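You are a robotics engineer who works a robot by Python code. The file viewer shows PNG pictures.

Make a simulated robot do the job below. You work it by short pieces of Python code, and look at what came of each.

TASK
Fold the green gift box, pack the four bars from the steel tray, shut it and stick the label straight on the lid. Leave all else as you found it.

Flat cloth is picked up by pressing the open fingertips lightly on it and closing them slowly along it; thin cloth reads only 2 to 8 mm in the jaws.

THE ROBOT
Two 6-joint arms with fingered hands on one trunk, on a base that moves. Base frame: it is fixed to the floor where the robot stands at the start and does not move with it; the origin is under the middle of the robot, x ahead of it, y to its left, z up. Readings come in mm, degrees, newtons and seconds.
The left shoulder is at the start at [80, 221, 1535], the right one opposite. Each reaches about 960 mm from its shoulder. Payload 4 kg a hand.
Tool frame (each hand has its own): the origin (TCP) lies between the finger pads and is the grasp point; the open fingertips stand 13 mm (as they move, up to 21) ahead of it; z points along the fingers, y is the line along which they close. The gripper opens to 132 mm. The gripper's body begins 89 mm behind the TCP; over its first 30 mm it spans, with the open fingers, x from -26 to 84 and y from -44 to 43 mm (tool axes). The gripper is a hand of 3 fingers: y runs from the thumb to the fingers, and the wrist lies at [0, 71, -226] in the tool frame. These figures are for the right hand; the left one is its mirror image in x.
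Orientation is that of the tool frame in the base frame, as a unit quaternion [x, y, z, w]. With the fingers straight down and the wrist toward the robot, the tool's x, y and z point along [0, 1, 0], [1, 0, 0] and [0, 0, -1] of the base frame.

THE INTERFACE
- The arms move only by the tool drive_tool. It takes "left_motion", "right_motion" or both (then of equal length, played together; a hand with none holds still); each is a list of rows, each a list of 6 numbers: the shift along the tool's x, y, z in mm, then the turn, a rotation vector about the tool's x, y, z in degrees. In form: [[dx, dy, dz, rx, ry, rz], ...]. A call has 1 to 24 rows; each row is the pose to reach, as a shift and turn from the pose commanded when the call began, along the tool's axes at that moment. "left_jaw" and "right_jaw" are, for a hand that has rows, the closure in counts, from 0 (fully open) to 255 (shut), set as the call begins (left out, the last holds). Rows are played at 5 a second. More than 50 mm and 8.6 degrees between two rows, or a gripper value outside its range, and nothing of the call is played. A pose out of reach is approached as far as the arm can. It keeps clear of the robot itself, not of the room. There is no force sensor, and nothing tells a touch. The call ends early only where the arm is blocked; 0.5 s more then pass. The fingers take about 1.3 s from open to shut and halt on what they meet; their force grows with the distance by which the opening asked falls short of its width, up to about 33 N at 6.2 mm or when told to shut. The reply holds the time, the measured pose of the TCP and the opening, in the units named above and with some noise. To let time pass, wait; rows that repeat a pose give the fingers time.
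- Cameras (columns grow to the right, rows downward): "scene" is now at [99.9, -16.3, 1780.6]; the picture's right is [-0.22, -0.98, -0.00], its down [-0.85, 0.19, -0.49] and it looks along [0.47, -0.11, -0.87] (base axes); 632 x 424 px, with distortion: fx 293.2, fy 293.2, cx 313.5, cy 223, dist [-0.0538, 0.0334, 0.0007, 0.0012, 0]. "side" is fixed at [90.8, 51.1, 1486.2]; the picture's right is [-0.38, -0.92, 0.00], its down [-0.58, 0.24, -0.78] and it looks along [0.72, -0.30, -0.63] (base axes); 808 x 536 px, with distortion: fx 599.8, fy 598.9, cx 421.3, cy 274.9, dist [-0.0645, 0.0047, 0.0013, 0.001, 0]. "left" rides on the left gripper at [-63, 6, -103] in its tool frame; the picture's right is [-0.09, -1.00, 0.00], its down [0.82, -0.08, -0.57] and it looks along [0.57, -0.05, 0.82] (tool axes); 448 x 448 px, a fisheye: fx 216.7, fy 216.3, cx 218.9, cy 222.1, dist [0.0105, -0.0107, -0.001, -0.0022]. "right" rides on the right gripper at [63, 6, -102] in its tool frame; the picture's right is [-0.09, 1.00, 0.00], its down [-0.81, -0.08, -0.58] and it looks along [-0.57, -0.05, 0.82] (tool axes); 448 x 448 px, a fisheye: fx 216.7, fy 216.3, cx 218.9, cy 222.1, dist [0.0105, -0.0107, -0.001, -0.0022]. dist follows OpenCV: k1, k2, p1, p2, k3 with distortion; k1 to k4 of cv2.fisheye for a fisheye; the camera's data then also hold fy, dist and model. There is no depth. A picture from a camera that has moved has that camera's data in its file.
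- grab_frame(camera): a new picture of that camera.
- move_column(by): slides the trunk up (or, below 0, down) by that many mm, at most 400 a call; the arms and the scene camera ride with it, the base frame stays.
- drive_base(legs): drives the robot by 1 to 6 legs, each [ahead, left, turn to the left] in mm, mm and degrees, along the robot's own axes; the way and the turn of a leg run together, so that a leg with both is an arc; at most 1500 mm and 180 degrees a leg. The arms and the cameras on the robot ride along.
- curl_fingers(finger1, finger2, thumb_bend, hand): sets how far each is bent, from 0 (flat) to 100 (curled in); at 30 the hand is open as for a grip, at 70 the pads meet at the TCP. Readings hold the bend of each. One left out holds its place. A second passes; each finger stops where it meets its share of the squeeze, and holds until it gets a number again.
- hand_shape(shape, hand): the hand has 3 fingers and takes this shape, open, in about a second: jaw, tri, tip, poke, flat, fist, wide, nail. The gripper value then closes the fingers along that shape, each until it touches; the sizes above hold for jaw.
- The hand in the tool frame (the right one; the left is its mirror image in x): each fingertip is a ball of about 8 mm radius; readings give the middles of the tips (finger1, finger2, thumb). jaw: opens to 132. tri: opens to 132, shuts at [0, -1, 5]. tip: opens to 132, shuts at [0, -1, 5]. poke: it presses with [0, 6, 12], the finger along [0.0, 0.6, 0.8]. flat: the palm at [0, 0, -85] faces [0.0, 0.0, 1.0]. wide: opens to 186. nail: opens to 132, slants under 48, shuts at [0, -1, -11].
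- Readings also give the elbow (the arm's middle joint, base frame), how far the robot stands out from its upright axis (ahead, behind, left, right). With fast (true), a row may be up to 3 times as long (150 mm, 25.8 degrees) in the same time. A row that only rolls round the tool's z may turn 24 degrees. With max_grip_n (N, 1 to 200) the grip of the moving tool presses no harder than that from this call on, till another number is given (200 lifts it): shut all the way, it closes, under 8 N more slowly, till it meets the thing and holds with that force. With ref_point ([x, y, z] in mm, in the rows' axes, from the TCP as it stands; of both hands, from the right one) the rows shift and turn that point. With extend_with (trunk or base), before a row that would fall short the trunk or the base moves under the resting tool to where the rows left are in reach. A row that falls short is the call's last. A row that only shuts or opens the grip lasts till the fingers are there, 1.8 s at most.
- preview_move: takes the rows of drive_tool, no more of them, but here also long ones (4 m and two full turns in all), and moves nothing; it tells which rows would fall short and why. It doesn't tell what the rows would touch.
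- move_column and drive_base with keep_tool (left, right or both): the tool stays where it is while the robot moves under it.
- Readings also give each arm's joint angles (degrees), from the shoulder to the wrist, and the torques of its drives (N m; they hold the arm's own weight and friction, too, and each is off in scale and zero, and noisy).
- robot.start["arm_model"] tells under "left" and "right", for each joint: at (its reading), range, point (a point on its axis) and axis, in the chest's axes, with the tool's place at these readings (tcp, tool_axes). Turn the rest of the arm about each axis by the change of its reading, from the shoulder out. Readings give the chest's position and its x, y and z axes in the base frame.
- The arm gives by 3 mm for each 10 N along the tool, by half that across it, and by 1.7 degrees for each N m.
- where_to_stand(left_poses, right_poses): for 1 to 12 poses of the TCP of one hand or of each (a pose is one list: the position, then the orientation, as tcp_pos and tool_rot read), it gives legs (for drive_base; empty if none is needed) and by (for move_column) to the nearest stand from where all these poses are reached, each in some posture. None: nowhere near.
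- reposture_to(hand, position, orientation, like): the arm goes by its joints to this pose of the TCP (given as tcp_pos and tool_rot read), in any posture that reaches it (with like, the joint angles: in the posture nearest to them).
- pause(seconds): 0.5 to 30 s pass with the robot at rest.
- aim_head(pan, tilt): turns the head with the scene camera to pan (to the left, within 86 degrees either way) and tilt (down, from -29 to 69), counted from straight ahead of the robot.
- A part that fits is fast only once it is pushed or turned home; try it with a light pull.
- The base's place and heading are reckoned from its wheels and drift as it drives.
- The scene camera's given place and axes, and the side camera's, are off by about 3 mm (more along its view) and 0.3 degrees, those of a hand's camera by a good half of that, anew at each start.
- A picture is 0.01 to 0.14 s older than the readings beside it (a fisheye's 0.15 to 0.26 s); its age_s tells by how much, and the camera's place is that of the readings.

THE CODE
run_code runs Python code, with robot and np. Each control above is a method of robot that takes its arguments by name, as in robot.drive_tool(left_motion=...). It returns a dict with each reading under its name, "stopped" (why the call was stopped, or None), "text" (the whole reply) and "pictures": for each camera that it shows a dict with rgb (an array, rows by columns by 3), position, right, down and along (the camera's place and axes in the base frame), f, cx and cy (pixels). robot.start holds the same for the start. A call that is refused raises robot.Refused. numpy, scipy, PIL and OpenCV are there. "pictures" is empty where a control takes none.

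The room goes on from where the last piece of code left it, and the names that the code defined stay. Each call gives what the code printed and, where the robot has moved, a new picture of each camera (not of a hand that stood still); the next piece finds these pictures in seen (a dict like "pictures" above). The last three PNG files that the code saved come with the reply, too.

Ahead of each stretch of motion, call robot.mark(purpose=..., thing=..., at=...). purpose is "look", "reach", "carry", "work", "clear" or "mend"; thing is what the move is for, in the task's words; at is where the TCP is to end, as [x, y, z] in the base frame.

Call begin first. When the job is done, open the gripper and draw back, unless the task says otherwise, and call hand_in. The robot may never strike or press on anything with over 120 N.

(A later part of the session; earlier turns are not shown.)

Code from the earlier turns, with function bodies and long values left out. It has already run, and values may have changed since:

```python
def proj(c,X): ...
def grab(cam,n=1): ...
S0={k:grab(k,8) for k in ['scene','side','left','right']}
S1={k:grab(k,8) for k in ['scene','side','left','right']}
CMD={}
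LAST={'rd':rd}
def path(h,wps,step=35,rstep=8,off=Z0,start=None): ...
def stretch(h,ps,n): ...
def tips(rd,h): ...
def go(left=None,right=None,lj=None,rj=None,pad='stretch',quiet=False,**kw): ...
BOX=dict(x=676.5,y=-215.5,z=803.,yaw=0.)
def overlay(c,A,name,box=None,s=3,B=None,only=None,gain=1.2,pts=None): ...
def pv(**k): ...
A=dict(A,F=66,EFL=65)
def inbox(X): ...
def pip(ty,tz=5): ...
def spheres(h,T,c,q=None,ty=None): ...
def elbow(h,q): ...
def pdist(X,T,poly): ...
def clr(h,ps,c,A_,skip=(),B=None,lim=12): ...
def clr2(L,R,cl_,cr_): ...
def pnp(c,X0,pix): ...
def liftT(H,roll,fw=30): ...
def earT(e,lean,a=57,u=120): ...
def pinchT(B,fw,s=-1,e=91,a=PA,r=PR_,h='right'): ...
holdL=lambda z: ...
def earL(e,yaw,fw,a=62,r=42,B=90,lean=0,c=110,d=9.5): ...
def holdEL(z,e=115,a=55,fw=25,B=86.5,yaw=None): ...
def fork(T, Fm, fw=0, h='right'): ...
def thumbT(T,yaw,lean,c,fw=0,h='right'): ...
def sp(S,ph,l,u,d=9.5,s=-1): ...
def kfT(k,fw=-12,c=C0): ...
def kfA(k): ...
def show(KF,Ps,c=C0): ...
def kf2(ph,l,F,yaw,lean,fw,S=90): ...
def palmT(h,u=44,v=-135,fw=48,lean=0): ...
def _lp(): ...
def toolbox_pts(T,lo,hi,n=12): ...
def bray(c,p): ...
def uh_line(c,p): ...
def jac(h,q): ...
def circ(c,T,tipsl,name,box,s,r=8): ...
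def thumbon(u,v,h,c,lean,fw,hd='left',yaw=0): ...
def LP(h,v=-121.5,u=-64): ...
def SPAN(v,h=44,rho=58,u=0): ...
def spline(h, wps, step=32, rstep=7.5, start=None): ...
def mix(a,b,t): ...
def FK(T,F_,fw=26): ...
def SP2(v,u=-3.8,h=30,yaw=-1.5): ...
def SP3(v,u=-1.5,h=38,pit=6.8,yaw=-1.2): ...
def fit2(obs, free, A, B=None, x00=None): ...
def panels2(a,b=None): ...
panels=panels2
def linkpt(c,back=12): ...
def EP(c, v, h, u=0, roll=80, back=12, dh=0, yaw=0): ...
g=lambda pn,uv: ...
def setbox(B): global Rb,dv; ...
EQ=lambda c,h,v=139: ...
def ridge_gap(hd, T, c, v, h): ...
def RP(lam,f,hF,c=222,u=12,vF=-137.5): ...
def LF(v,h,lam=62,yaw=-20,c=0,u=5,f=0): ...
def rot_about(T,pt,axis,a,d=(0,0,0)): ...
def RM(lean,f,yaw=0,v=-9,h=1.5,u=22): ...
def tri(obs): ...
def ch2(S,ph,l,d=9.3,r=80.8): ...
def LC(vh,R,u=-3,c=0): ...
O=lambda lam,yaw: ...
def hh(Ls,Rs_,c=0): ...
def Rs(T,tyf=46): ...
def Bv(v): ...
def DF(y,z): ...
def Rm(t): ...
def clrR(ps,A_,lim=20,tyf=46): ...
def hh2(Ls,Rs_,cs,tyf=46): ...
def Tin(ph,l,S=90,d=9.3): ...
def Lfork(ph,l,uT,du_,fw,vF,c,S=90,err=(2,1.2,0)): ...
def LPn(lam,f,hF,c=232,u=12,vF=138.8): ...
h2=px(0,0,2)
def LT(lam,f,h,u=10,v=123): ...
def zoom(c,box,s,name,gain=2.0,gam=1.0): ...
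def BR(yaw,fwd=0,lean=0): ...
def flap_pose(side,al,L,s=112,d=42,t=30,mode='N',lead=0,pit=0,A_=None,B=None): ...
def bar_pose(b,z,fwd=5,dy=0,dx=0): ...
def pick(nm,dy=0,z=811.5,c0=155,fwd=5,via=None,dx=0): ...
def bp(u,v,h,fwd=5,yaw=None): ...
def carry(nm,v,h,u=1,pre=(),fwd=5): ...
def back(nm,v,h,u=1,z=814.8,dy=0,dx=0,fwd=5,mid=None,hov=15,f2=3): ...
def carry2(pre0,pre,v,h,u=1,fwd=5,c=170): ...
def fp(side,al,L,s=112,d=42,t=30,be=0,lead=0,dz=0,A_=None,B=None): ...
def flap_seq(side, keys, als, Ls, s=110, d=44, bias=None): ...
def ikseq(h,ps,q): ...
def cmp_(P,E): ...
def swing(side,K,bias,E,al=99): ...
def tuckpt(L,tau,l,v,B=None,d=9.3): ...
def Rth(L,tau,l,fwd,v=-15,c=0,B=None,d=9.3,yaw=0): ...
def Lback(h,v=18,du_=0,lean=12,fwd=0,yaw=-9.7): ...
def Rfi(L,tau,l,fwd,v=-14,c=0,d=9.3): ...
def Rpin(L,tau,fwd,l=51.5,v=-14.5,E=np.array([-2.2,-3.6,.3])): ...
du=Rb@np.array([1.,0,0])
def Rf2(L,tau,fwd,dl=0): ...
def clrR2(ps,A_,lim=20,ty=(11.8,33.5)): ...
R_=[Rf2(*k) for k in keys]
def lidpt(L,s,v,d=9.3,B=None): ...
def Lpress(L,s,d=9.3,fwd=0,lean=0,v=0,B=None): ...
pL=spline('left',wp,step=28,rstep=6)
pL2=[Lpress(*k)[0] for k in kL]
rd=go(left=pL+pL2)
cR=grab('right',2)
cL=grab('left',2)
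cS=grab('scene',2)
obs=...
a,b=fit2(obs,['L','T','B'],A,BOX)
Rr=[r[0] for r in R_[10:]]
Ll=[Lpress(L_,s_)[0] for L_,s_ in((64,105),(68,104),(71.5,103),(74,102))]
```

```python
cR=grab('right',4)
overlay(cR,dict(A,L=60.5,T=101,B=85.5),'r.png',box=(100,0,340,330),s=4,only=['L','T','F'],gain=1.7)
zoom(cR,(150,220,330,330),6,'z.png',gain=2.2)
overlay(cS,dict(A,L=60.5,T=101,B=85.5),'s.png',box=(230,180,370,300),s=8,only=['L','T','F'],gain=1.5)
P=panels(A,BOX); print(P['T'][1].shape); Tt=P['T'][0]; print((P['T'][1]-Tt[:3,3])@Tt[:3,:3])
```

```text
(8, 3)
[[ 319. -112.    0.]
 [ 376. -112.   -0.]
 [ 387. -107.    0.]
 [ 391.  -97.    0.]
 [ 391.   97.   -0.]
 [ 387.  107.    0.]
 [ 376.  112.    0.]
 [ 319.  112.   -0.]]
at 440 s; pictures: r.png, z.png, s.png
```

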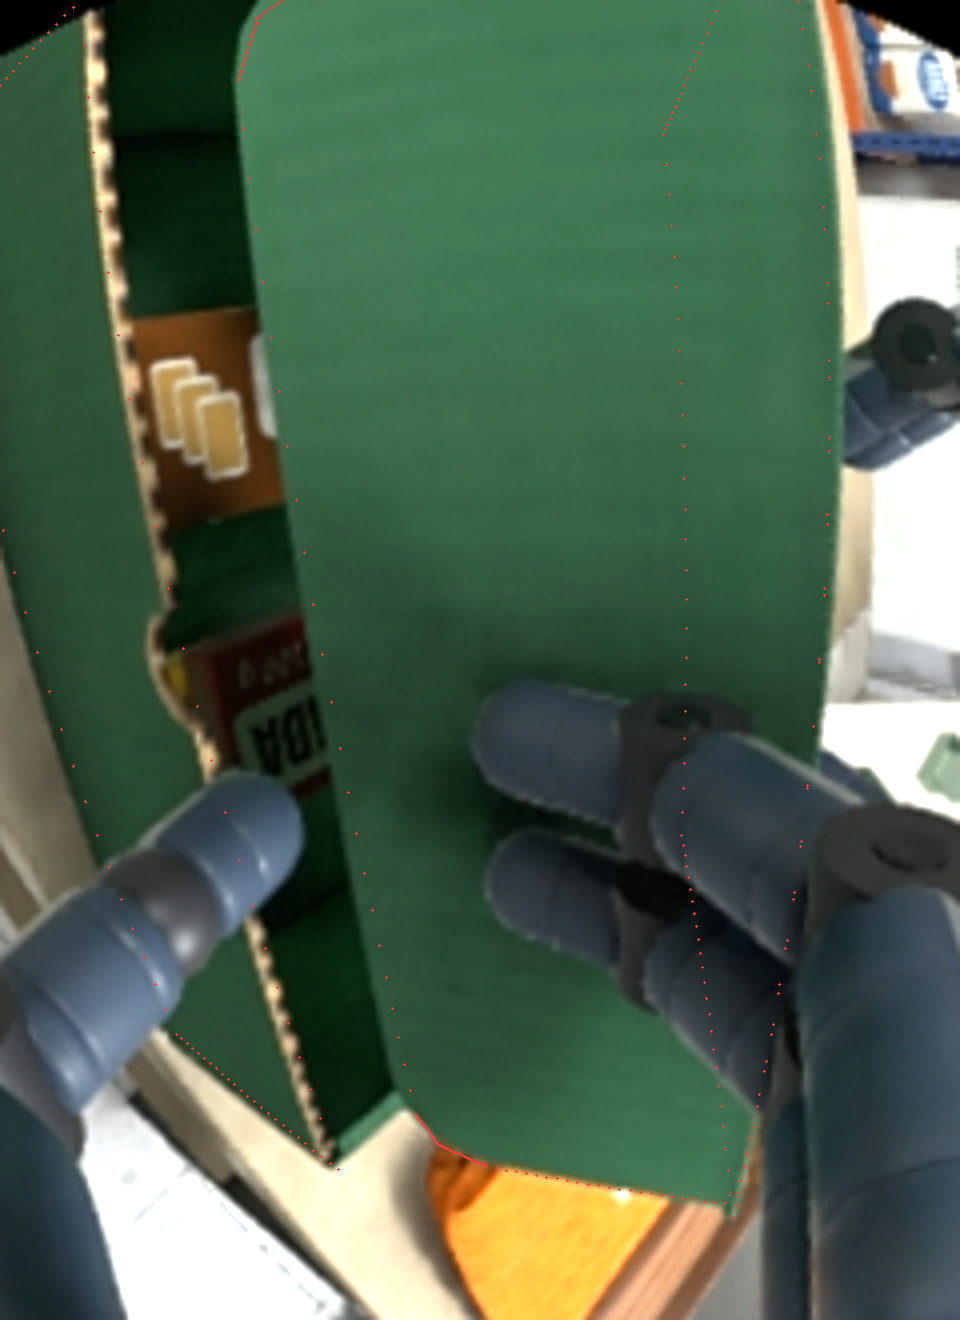

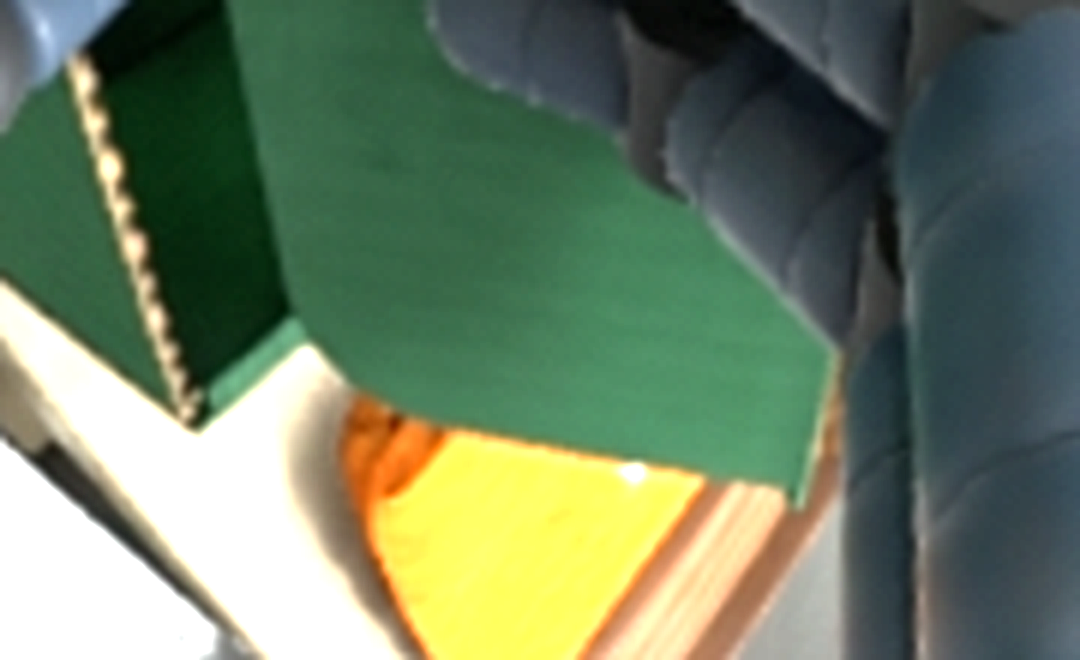

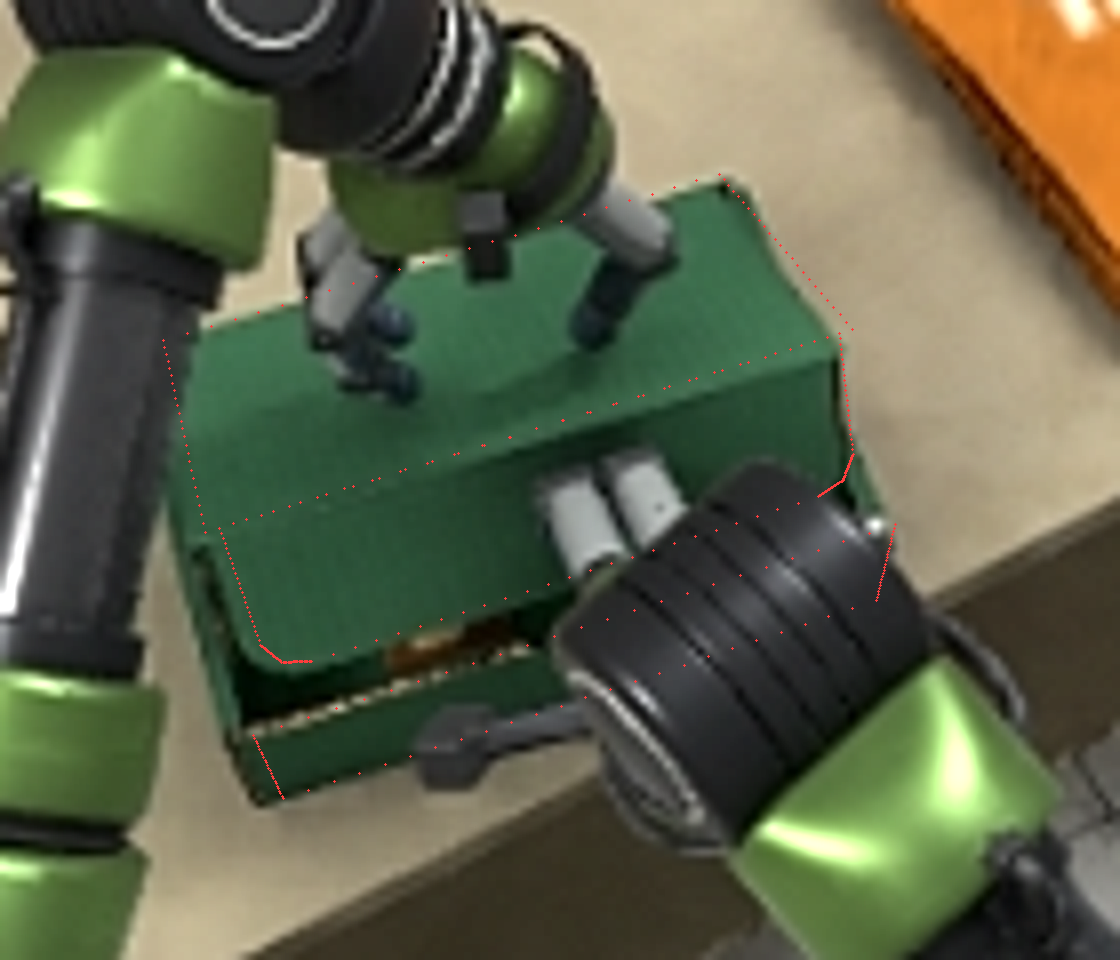

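```python
A.update(B=86)
Rr=[(r[0][0]+1.0*du,r[0][1]) for r in R_[10:]]
Ll=[Lpress(L_,s_,B=87)[0] for L_,s_ in((64,106),(68,106),(71.5,106),(74,106))]
Rr=path('right',Rr,step=8); Ll=stretch('left',Ll,len(Rr)); print(len(Rr))
robot.mark(purpose='work',thing='lid and tuck flap of the green gift box',at=[float(x) for x in Ll[-1][0]])
rd=go(left=Ll,right=Rr)
A.update(L=75.5,T=100)
cR=grab('right',2); cL=grab('left',2); cS=grab('scene',2)
overlay(cR,A,'r.png',s=2,only=['L','T','F'],gain=1.7)
overlay(cL,A,'l.png',s=2,only=['L','T','F','B'],gain=1.5)
overlay(cS,None,'s.png',box=(230,180,370,300),s=8,only=['L','T','F'],gain=1.5)
print([inbox(t) for t in tips(rd,'right')],[inbox(t) for t in tips(rd,'left')])
```

```text
7
t 442.1 stopped None chest [130.8, -216.3, 1439.0]
left tcp [ 631.6 -264.7  930.4] err [1.  1.5 0.7] aerr [-0.  -0.1 -0. ] w 53.7 q [-25.0, 14.7, 0.0, 93.3, 36.5, -90.3, 118.2]
   tips [[645.2, -230.6, 925.2], [621.5, -229.1, 924.2], [629.3, -300.7, 926.7]] local [[-11.7, 34.8, 5.2], [12.1, 35.0, 6.2], [0.3, -36.1, 3.7]] tq [1.64, 9.47, -0.91, 7.77, 0.64, -0.24, 0.27]
right tcp [ 557.7 -285.4  894.8] err [-1.2 -1.4 -0.6] aerr [ 0.2  0.1 -0.2] w 28.6 q [-31.4, -18.1, 0.0, 118.6, -3.6, -92.3, 24.4]
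   tips [[565.2, -272.5, 899.1], [566.4, -296.2, 897.8], [539.2, -287.9, 865.8]] local [[12.0, 9.1, 3.9], [-11.7, 7.2, 3.6], [-0.6, -34.1, 5.0]] tq [-0.76, 6.09, -0.58, 6.63, -0.14, 1.13, -0.17]
[array([[-74.4,  -0.9,  97.1]]), array([[-75.9, -24.6,  95.8]]), array([[-102. ,  -13.3,   63.8]])] [array([[  9.8,  31.7, 123.2]]), array([[-13.6,  35.9, 122.2]]), array([[-14. , -36.2, 124.7]])]
at 442 s; pictures: scene, right, left, side, r.png, l.png, s.png
```

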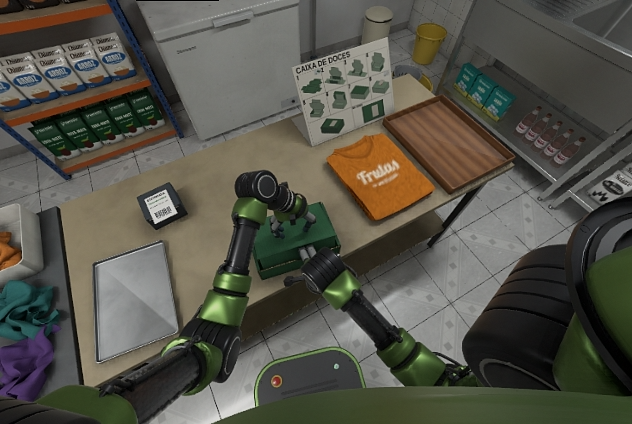

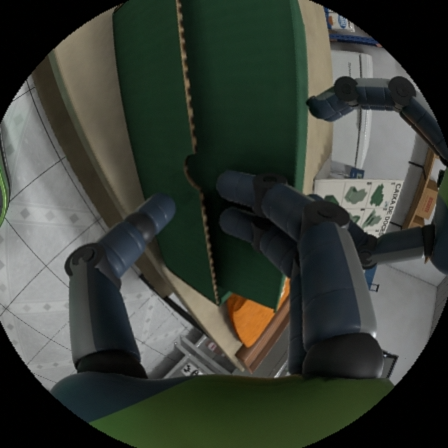

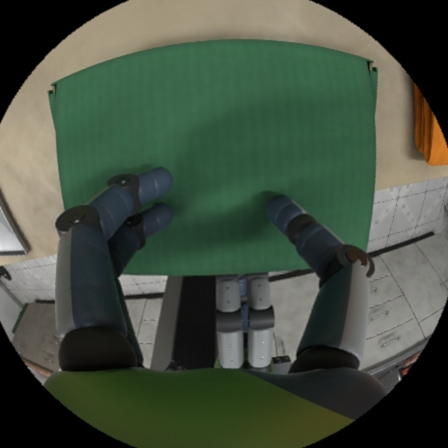

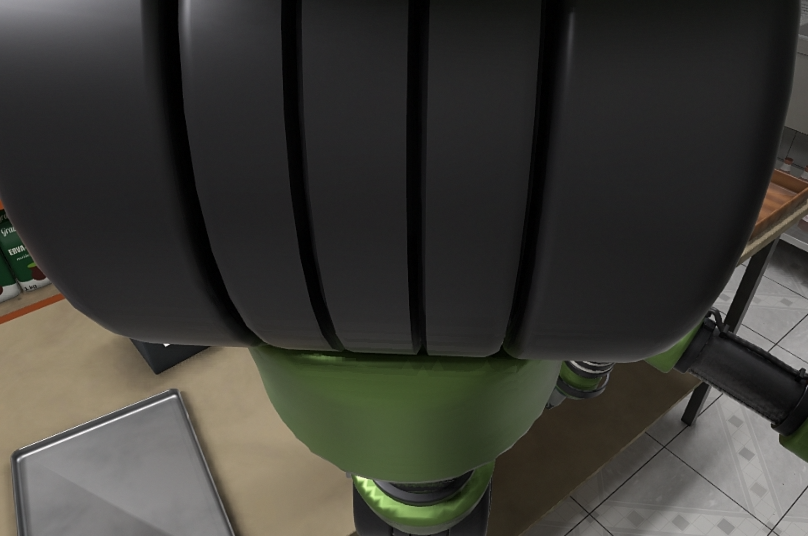

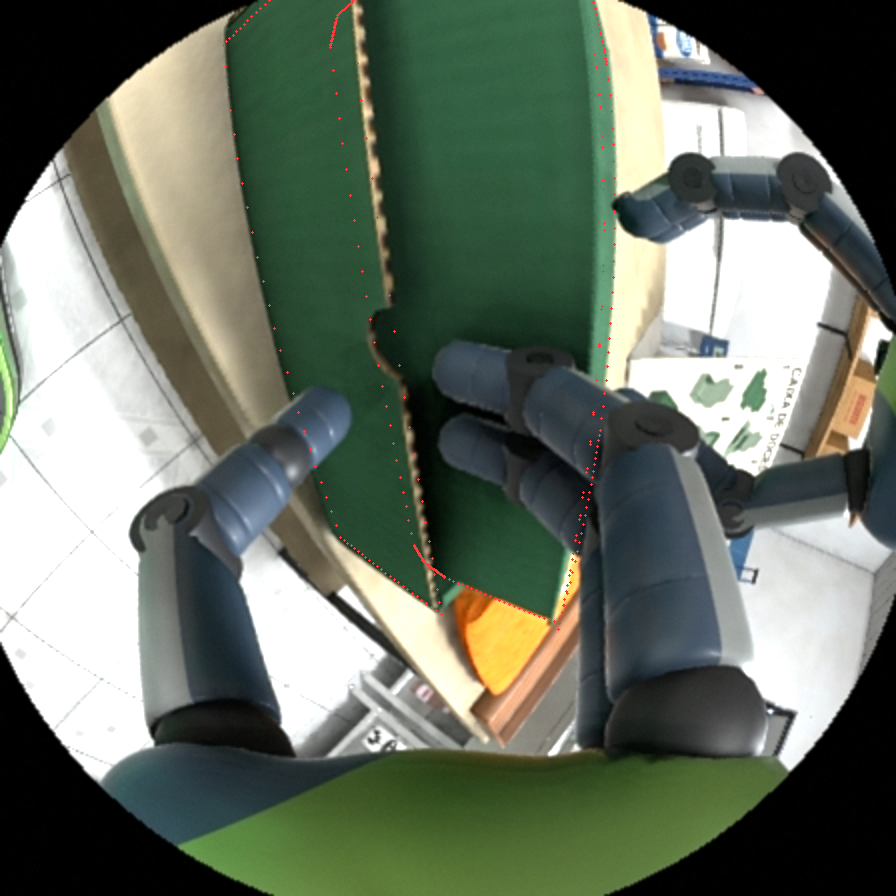

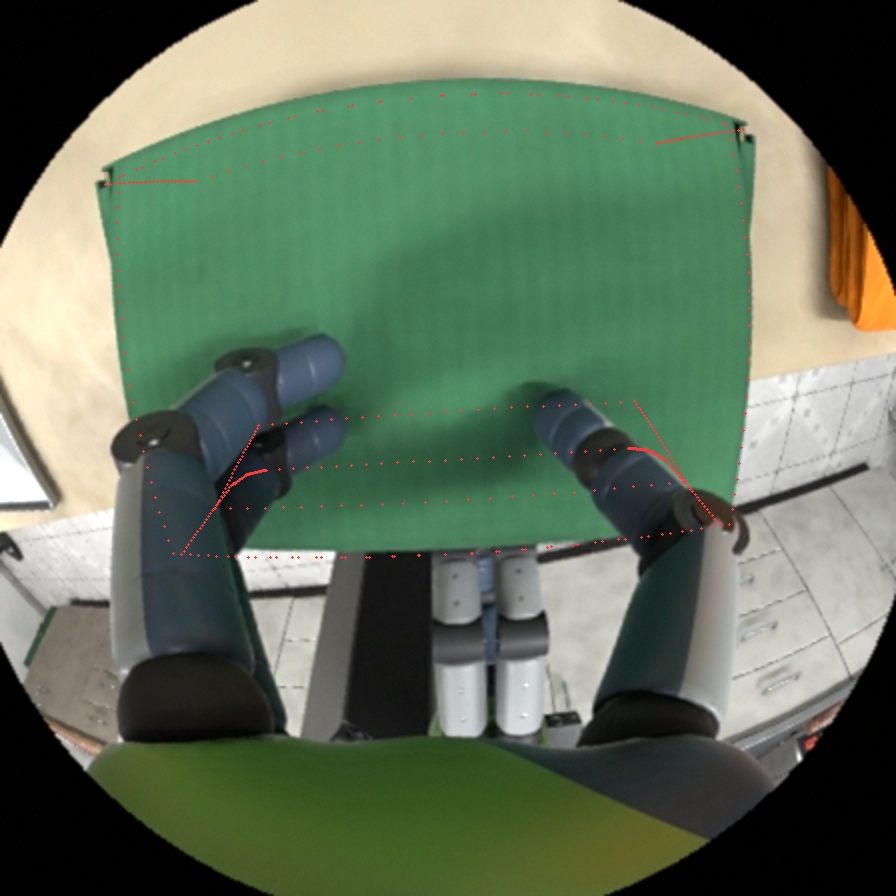

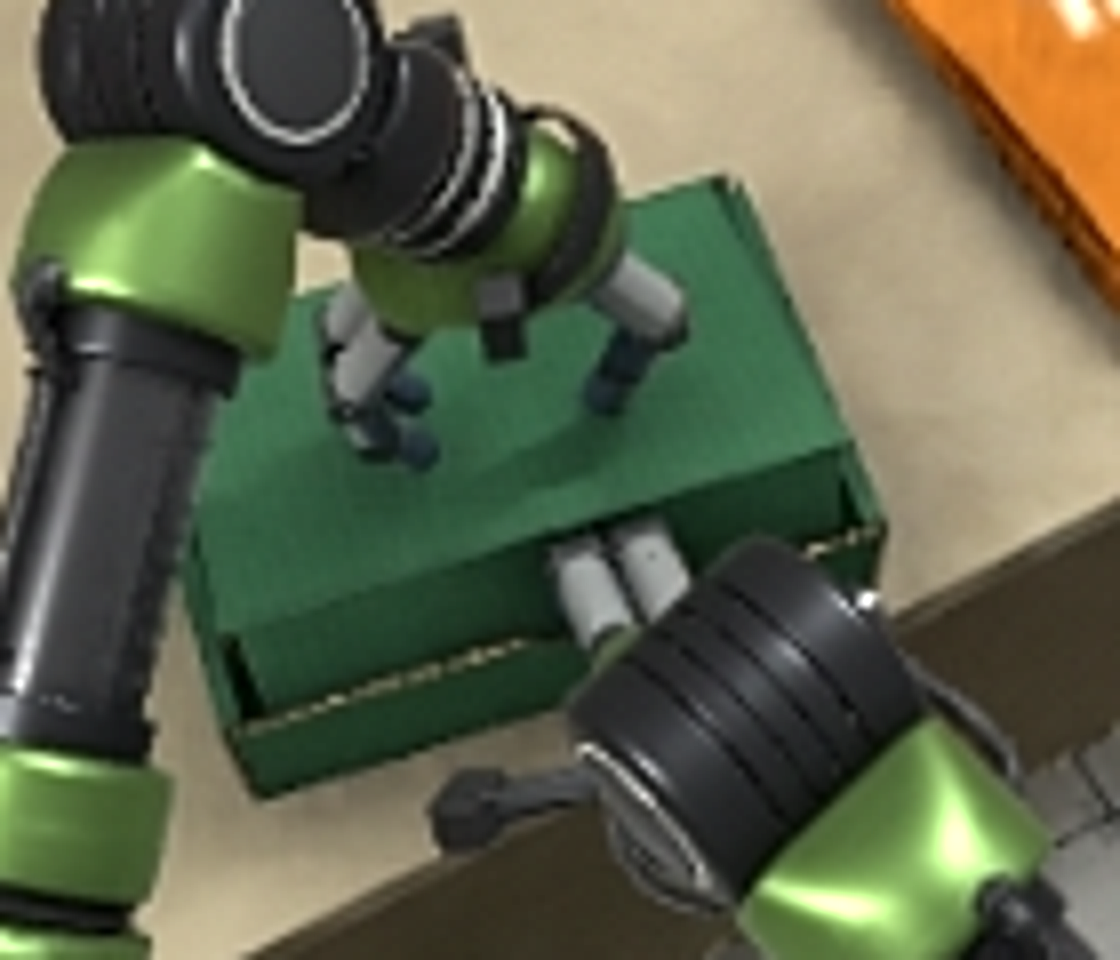

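```python
Ll=[Lpress(L_,s_,B=87)[0] for L_,s_ in((75,106),(77,106),(80,106),(83,106),(86,106),(88.5,106))]
p0,R0=CMD['right']
Rr=[(p0-du*d+np.array([0,0,z]),R0) for d,z in((7,1),(16,3),(27,7),(36,12),(42,16),(45,18))]
clr2(Ll,Rr,150,200); pv(right=Rr)
robot.mark(purpose='work',thing='lid of the green gift box',at=[float(x) for x in Ll[-1][0]])
rd=go(left=Ll,right=Rr)
A.update(L=89.5,T=94)
cR=grab('right',2); cL=grab('left',2); cS=grab('scene',2)
overlay(cR,A,'r.png',s=2,only=['L','F'],gain=1.7)
overlay(cL,A,'l.png',s=2,only=['L','F','B'],gain=1.5)
overlay(cS,None,'s.png',box=(230,180,370,300),s=8,only=['L','T','F'],gain=1.5)
print([inbox(t) for t in tips(rd,'right')],[inbox(t) for t in tips(rd,'left')])
```

```text
hands (42.2, 0, 'th0', 'f20')
every row is in reach
t 443.8 stopped None chest [131.9, -216.6, 1440.7]
left tcp [ 624.1 -265.5  905.1] err [1.2 1.6 1.1] aerr [ 0.1 -0.  -0. ] w 53.8 q [-25.5, 13.1, 0.0, 91.2, 36.4, -87.1, 116.3]
   tips [[637.7, -231.4, 900.0], [613.4, -229.6, 900.5], [621.8, -301.5, 901.3]] local [[-11.7, 34.8, 5.2], [12.7, 35.2, 4.7], [0.3, -36.1, 3.7]] tq [1.15, 9.07, -0.65, 7.5, 0.71, -0.16, 0.29]
right tcp [ 514.8 -291.5  912.9] err [ 0.6 -2.4 -0.5] aerr [ 0.3  0.2 -0.3] w 33.1 q [-35.6, -24.1, 0.0, 126.0, -4.1, -93.9, 28.5]
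   tips [[524.5, -278.6, 917.8], [527.3, -302.6, 917.9], [493.8, -293.5, 883.5]] local [[11.8, 10.9, 5.1], [-12.4, 11.2, 5.1], [0.1, -36.0, 3.5]] tq [-0.6, 2.41, -0.59, 6.29, -0.09, 0.24, -0.14]
[array([[-115.6,   -2.3,  115.8]]), array([[-115.5,  -26.5,  115.9]]), array([[-147.7,  -13.7,   81.5]])] [array([[ 2.3, 31.7, 98. ]]), array([[-21.7,  36.3,  98.5]]), array([[-21.5, -36.1,  99.3]])]
at 444 s; pictures: scene, right, left, side, r.png, l.png, s.png
```

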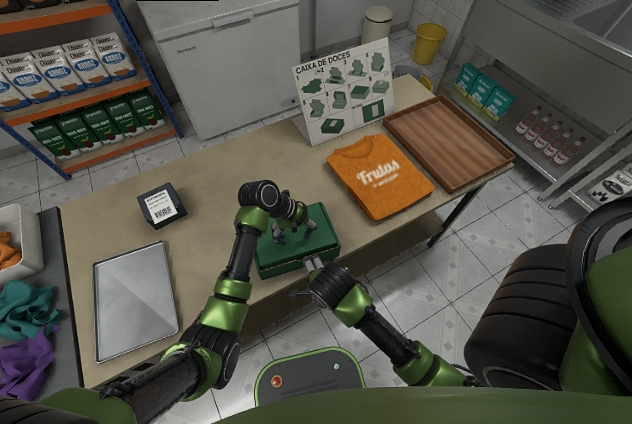

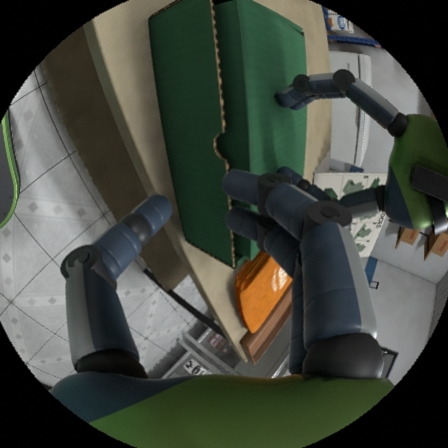

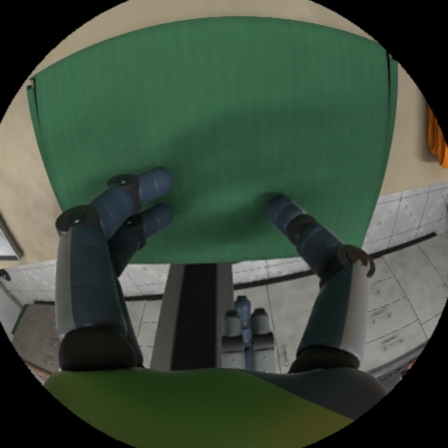

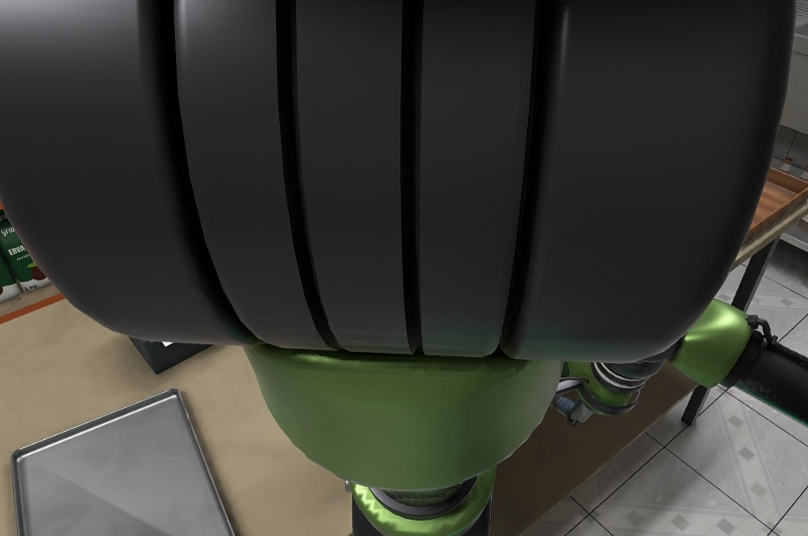

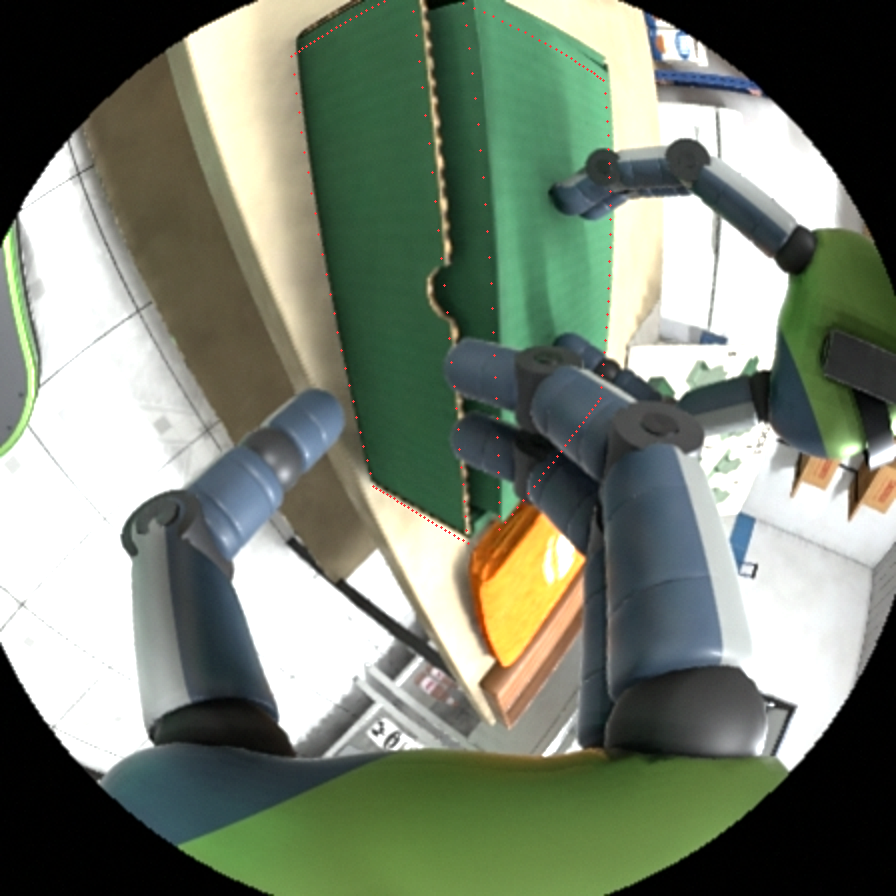

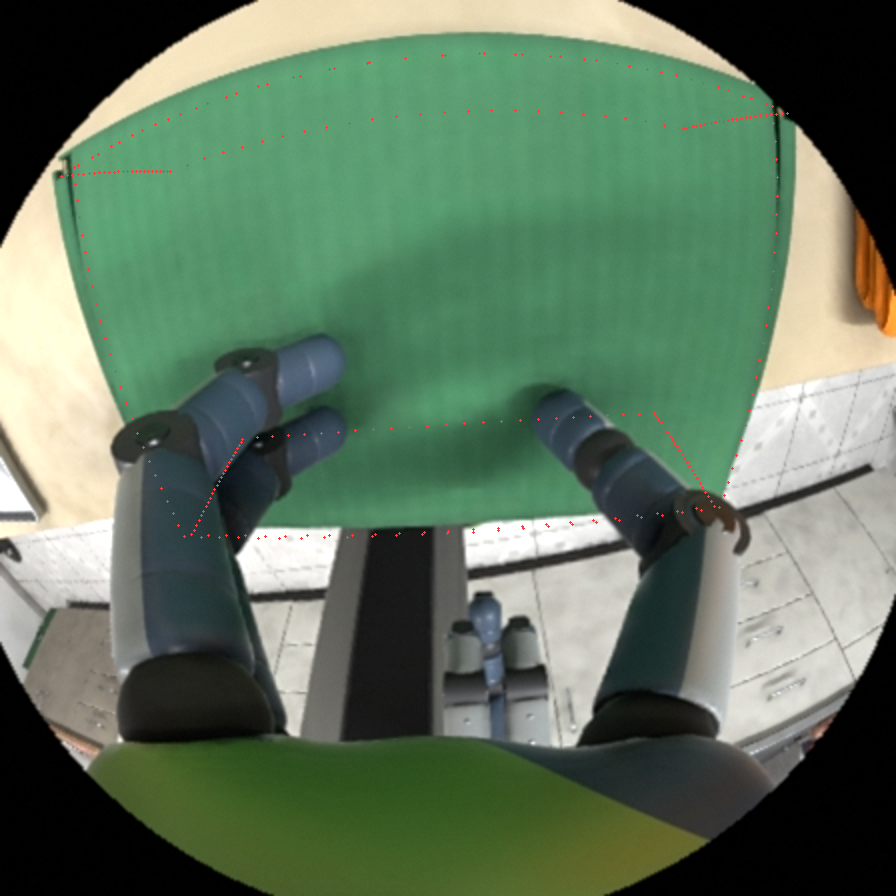

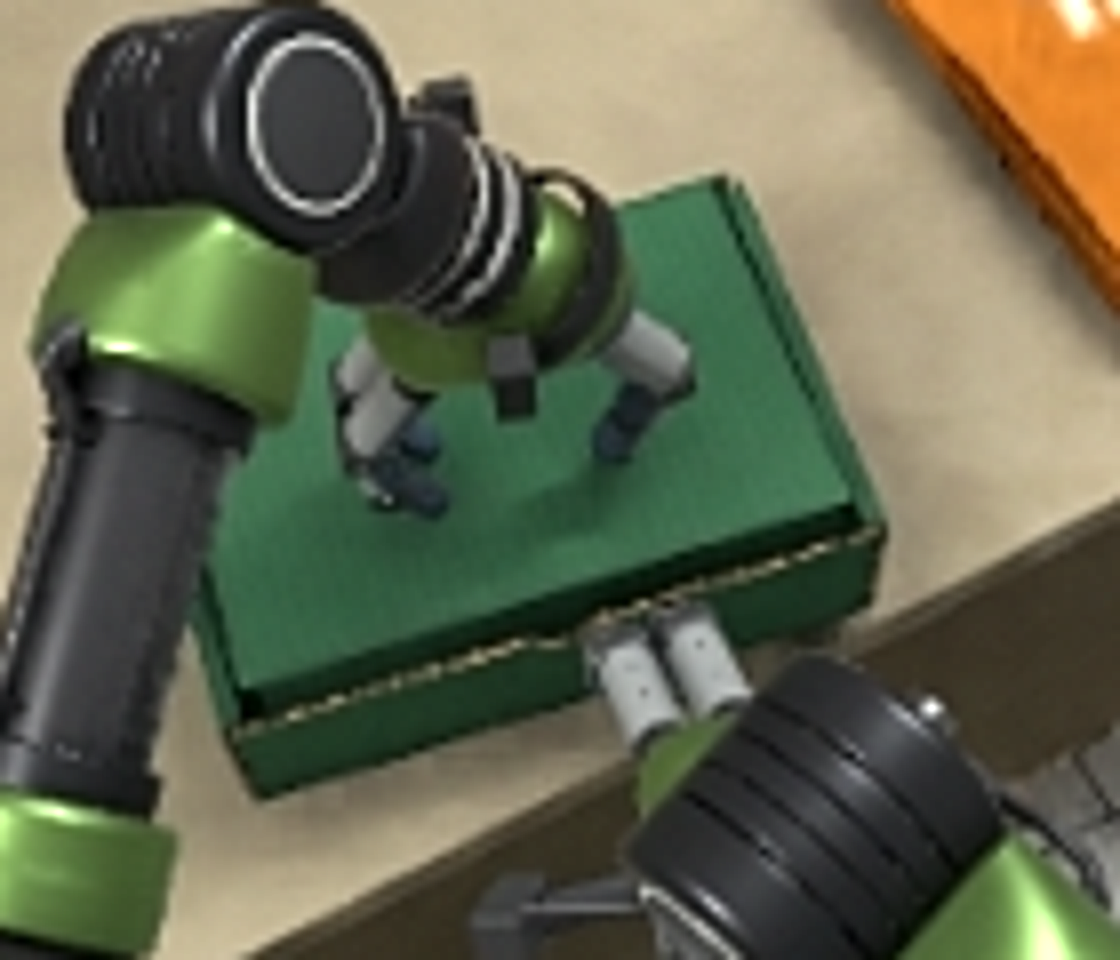

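```python
p0,R0=CMD['left']
Ll=[(p0-du*d+np.array([0,0,-z]),R0) for d,z in((0.5,3),(1,6),(1.3,9),(1.6,11.5),(1.8,13))]
robot.mark(purpose='work',thing='lid of the green gift box',at=[float(x) for x in Ll[-1][0]])
rd=go(left=Ll)
A.update(B=85,L=96,T=88)
cR=grab('right',2); cL=grab('left',2); cS=grab('scene',2)
overlay(cR,A,'r.png',box=(120,0,360,300),s=4,only=['L','F'],gain=1.7)
overlay(cL,A,'l.png',s=2,only=['L','F','B'],gain=1.5)
overlay(cS,None,'s.png',box=(230,180,370,300),s=8,only=['L','T','F'],gain=1.5)
print([inbox(t) for t in tips(rd,'left')])
```

```text
t 445.3 stopped None chest [130.2, -215.5, 1439.9]
left tcp [ 622.4 -266.7  892.8] err [1.3 0.6 1.8] aerr [ 0.2 -0.2 -0. ] w 55.0 q [-25.7, 12.7, 0.0, 89.7, 36.2, -85.4, 115.3]
   tips [[636.0, -232.6, 887.8], [611.7, -230.8, 888.2], [620.8, -303.9, 889.1]] local [[-11.7, 34.8, 5.2], [12.7, 35.2, 4.7], [-0.5, -37.2, 3.5]] tq [1.32, 9.04, -0.53, 6.86, 0.46, 0.03, 0.2]
right tcp [ 514.7 -291.4  912.6] err [ 0.5 -2.3 -0.8] aerr [ 0.2  0.2 -0.2] w 33.1 q [-35.6, -24.1, 0.0, 125.9, -4.1, -93.8, 28.5]
   tips [[524.3, -278.5, 917.5], [527.2, -302.5, 917.6], [493.7, -293.5, 883.2]] local [[11.8, 10.9, 5.1], [-12.4, 11.2, 5.1], [0.1, -36.0, 3.5]] tq [-0.73, 2.74, -0.47, 6.22, -0.1, 0.23, -0.08]
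[array([[ 0.5, 30.8, 85.8]]), array([[-23.5,  35.3,  86.2]]), array([[-22.7, -38.3,  87.1]])]
at 445 s; pictures: scene, left, side, r.png, l.png, s.png
```

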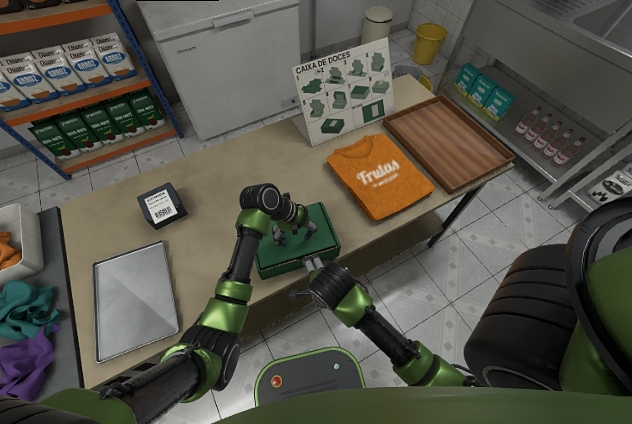

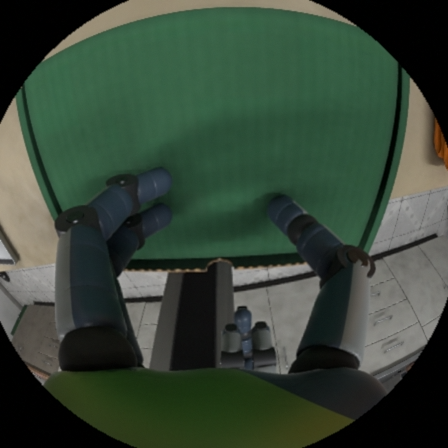

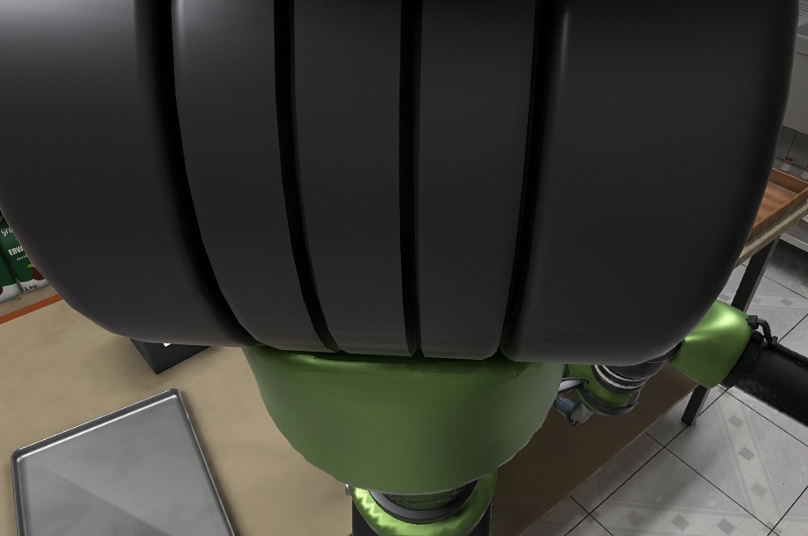

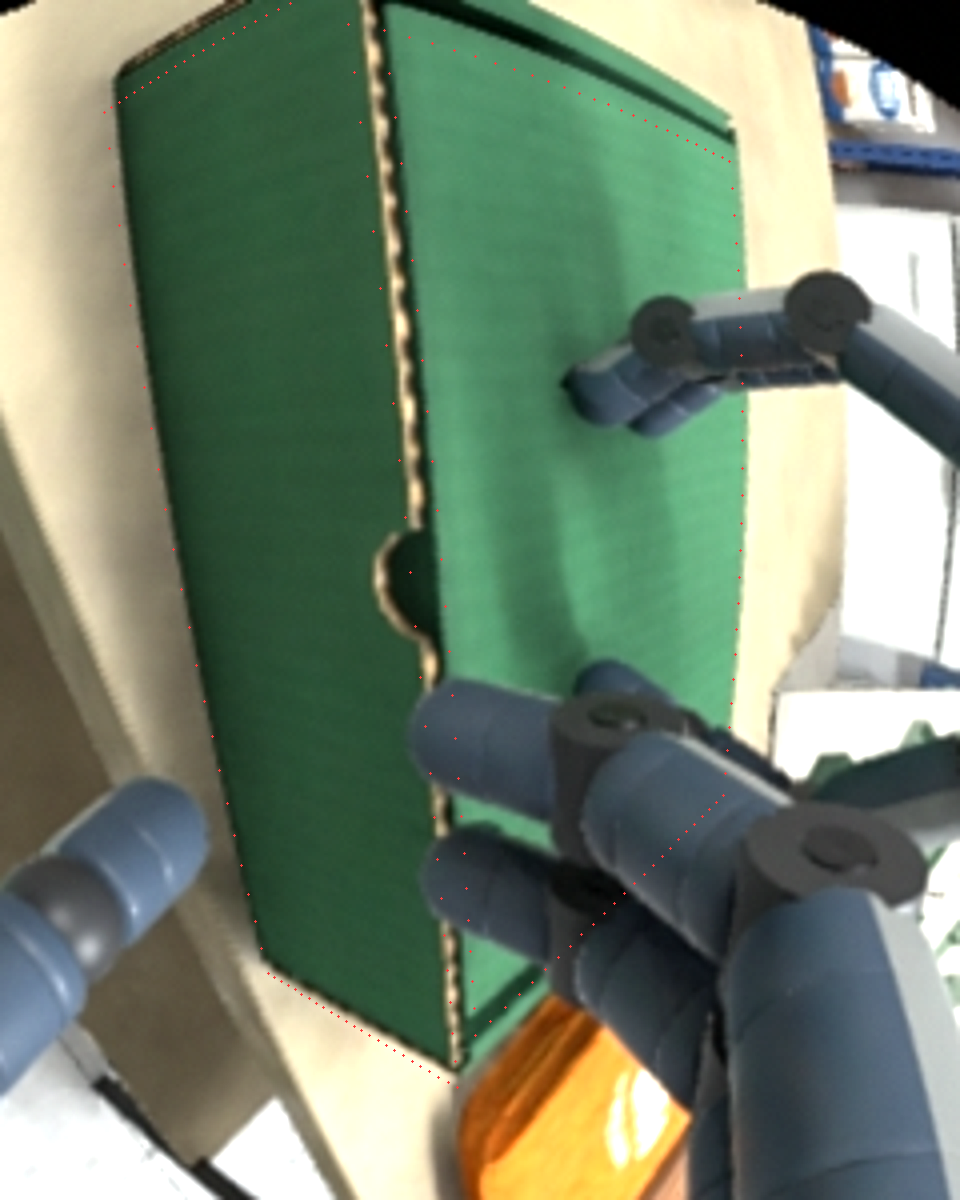

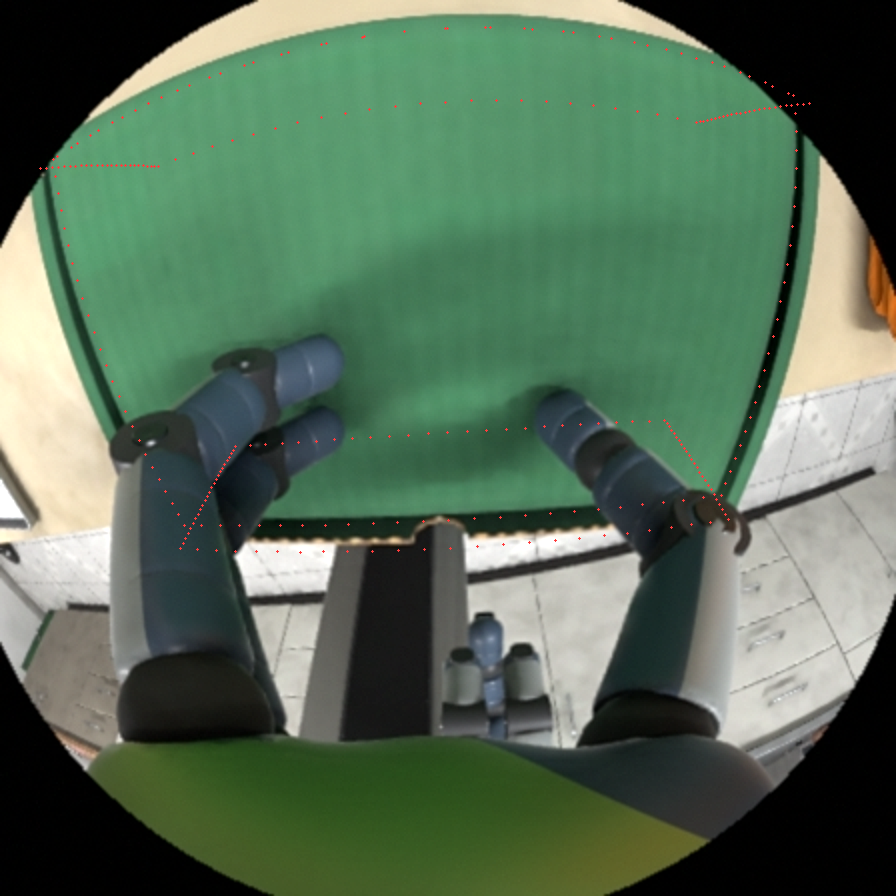

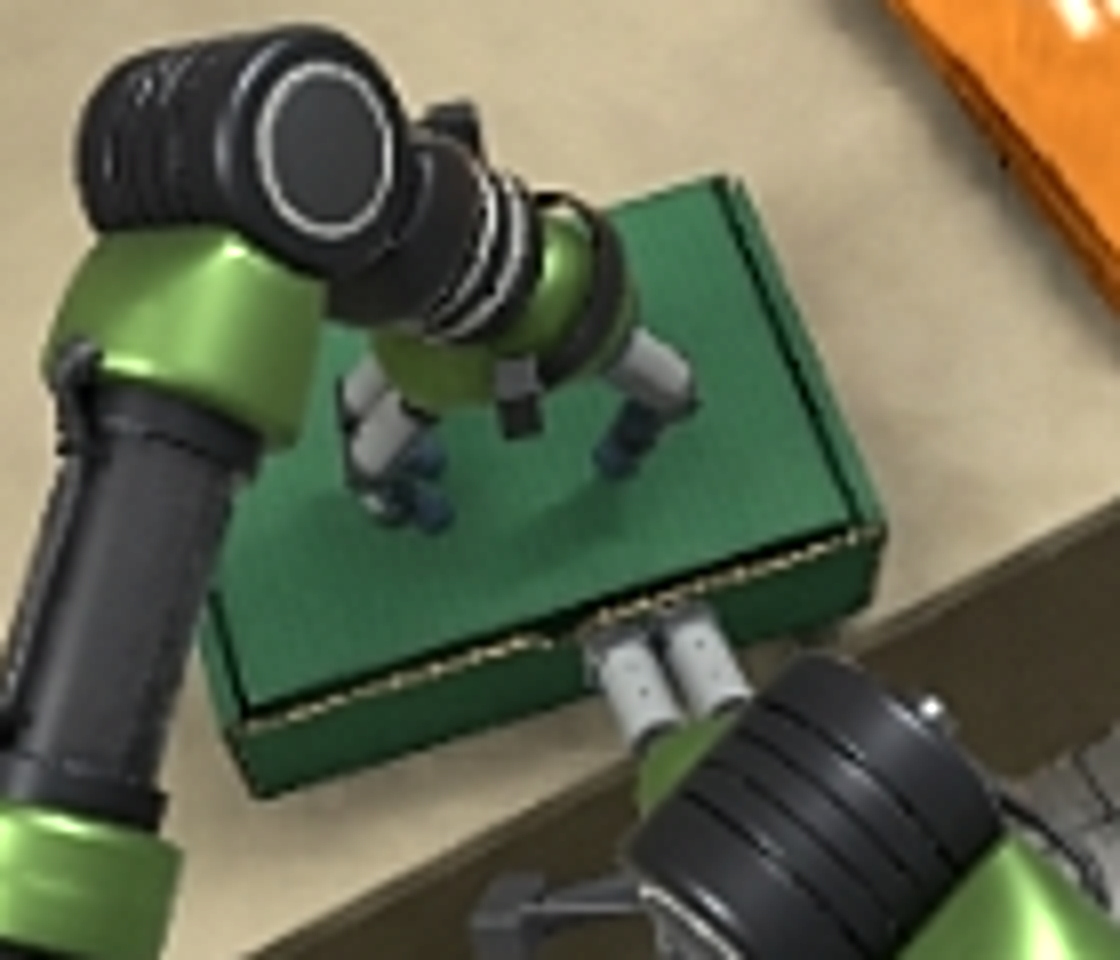

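```python
cS=grab('scene',8)
zoom(cS,(125,170,200,240),14,'a.png',gain=1.3)
print({k:(type(v), list(v.keys()) if isinstance(v,dict) else None) for k,v in (('S0',S0),('S1',S1))})
for nm,S in(('S0',S0),('S1',S1)):
    for cam in S:
        try:
            c=S[cam]; print(nm,cam,c['position'],proj(c,np.array([[900,170,865.]])))
        except Exception as e: print(nm,cam,e)
```

```text
{'S0': (<class 'dict'>, ['scene', 'side', 'left', 'right']), 'S1': (<class 'dict'>, ['scene', 'side', 'left', 'right'])}
S0 scene [  99.9  -16.3 1780.6] [[223.6 172.8]]
S0 side [  90.8   51.1 1486.2] [[157.7 301.8]]
S0 left [ 568.8   10.5 1001.3] [[-12.6 240. ]]
S0 right [ 523.5 -376.9  998.5] [[316.   57.9]]
S1 scene [ 227.6 -230.  1780.7] [[167.5 210.4]]
S1 side [  90.8   51.1 1486.2] [[157.7 301.8]]
S1 left [ 697.7 -206.5 1000.1] [[ 92.3 337.3]]
S1 right [ 650.6 -594.1 1000.8] [[243.2 121.7]]
at 445 s; pictures: a.png
```

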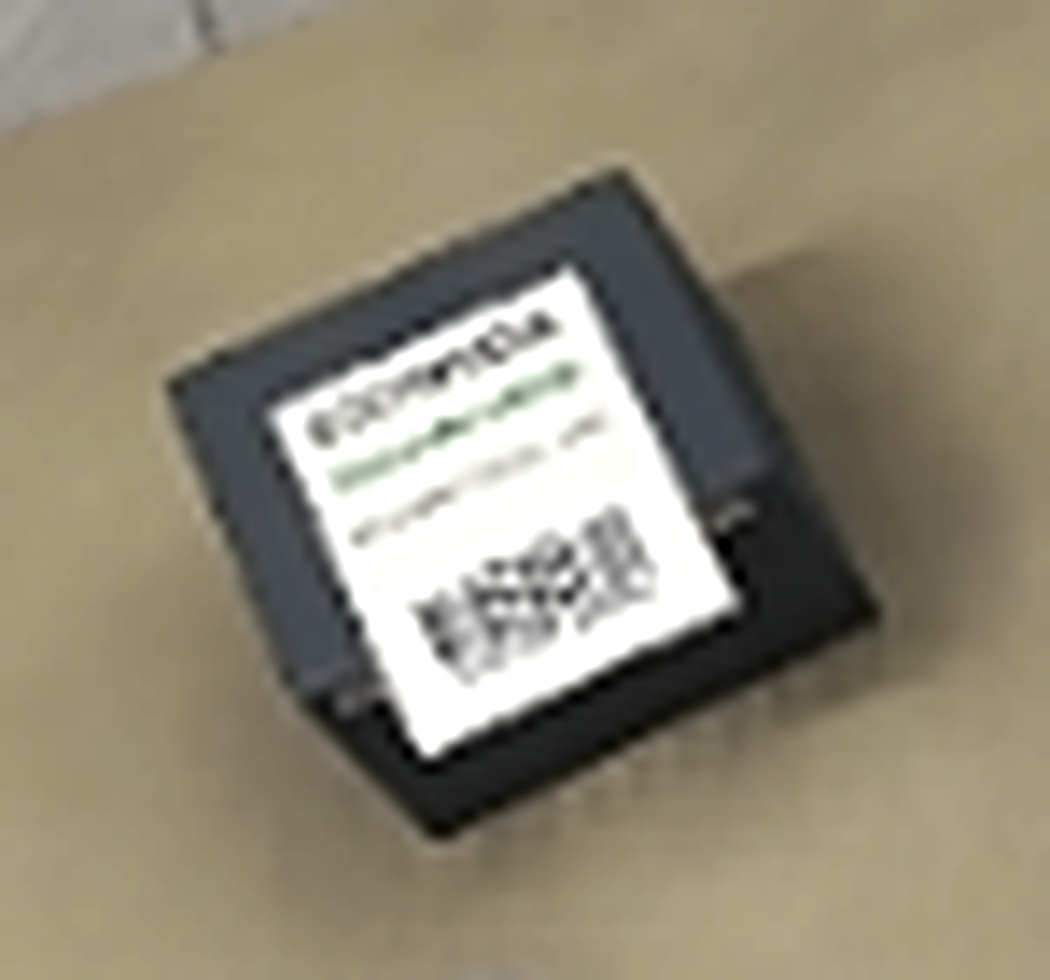

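```python
zoom(S0['side'],(70,240,250,400),6,'a.png',gain=1.3)
zoom(S0['scene'],(190,140,265,210),14,'b.png',gain=1.3)
zoom(S1['left'],(30,270,150,400),8,'c.png',gain=1.5)
```

```text
at 445 s; pictures: a.png, b.png, c.png
```

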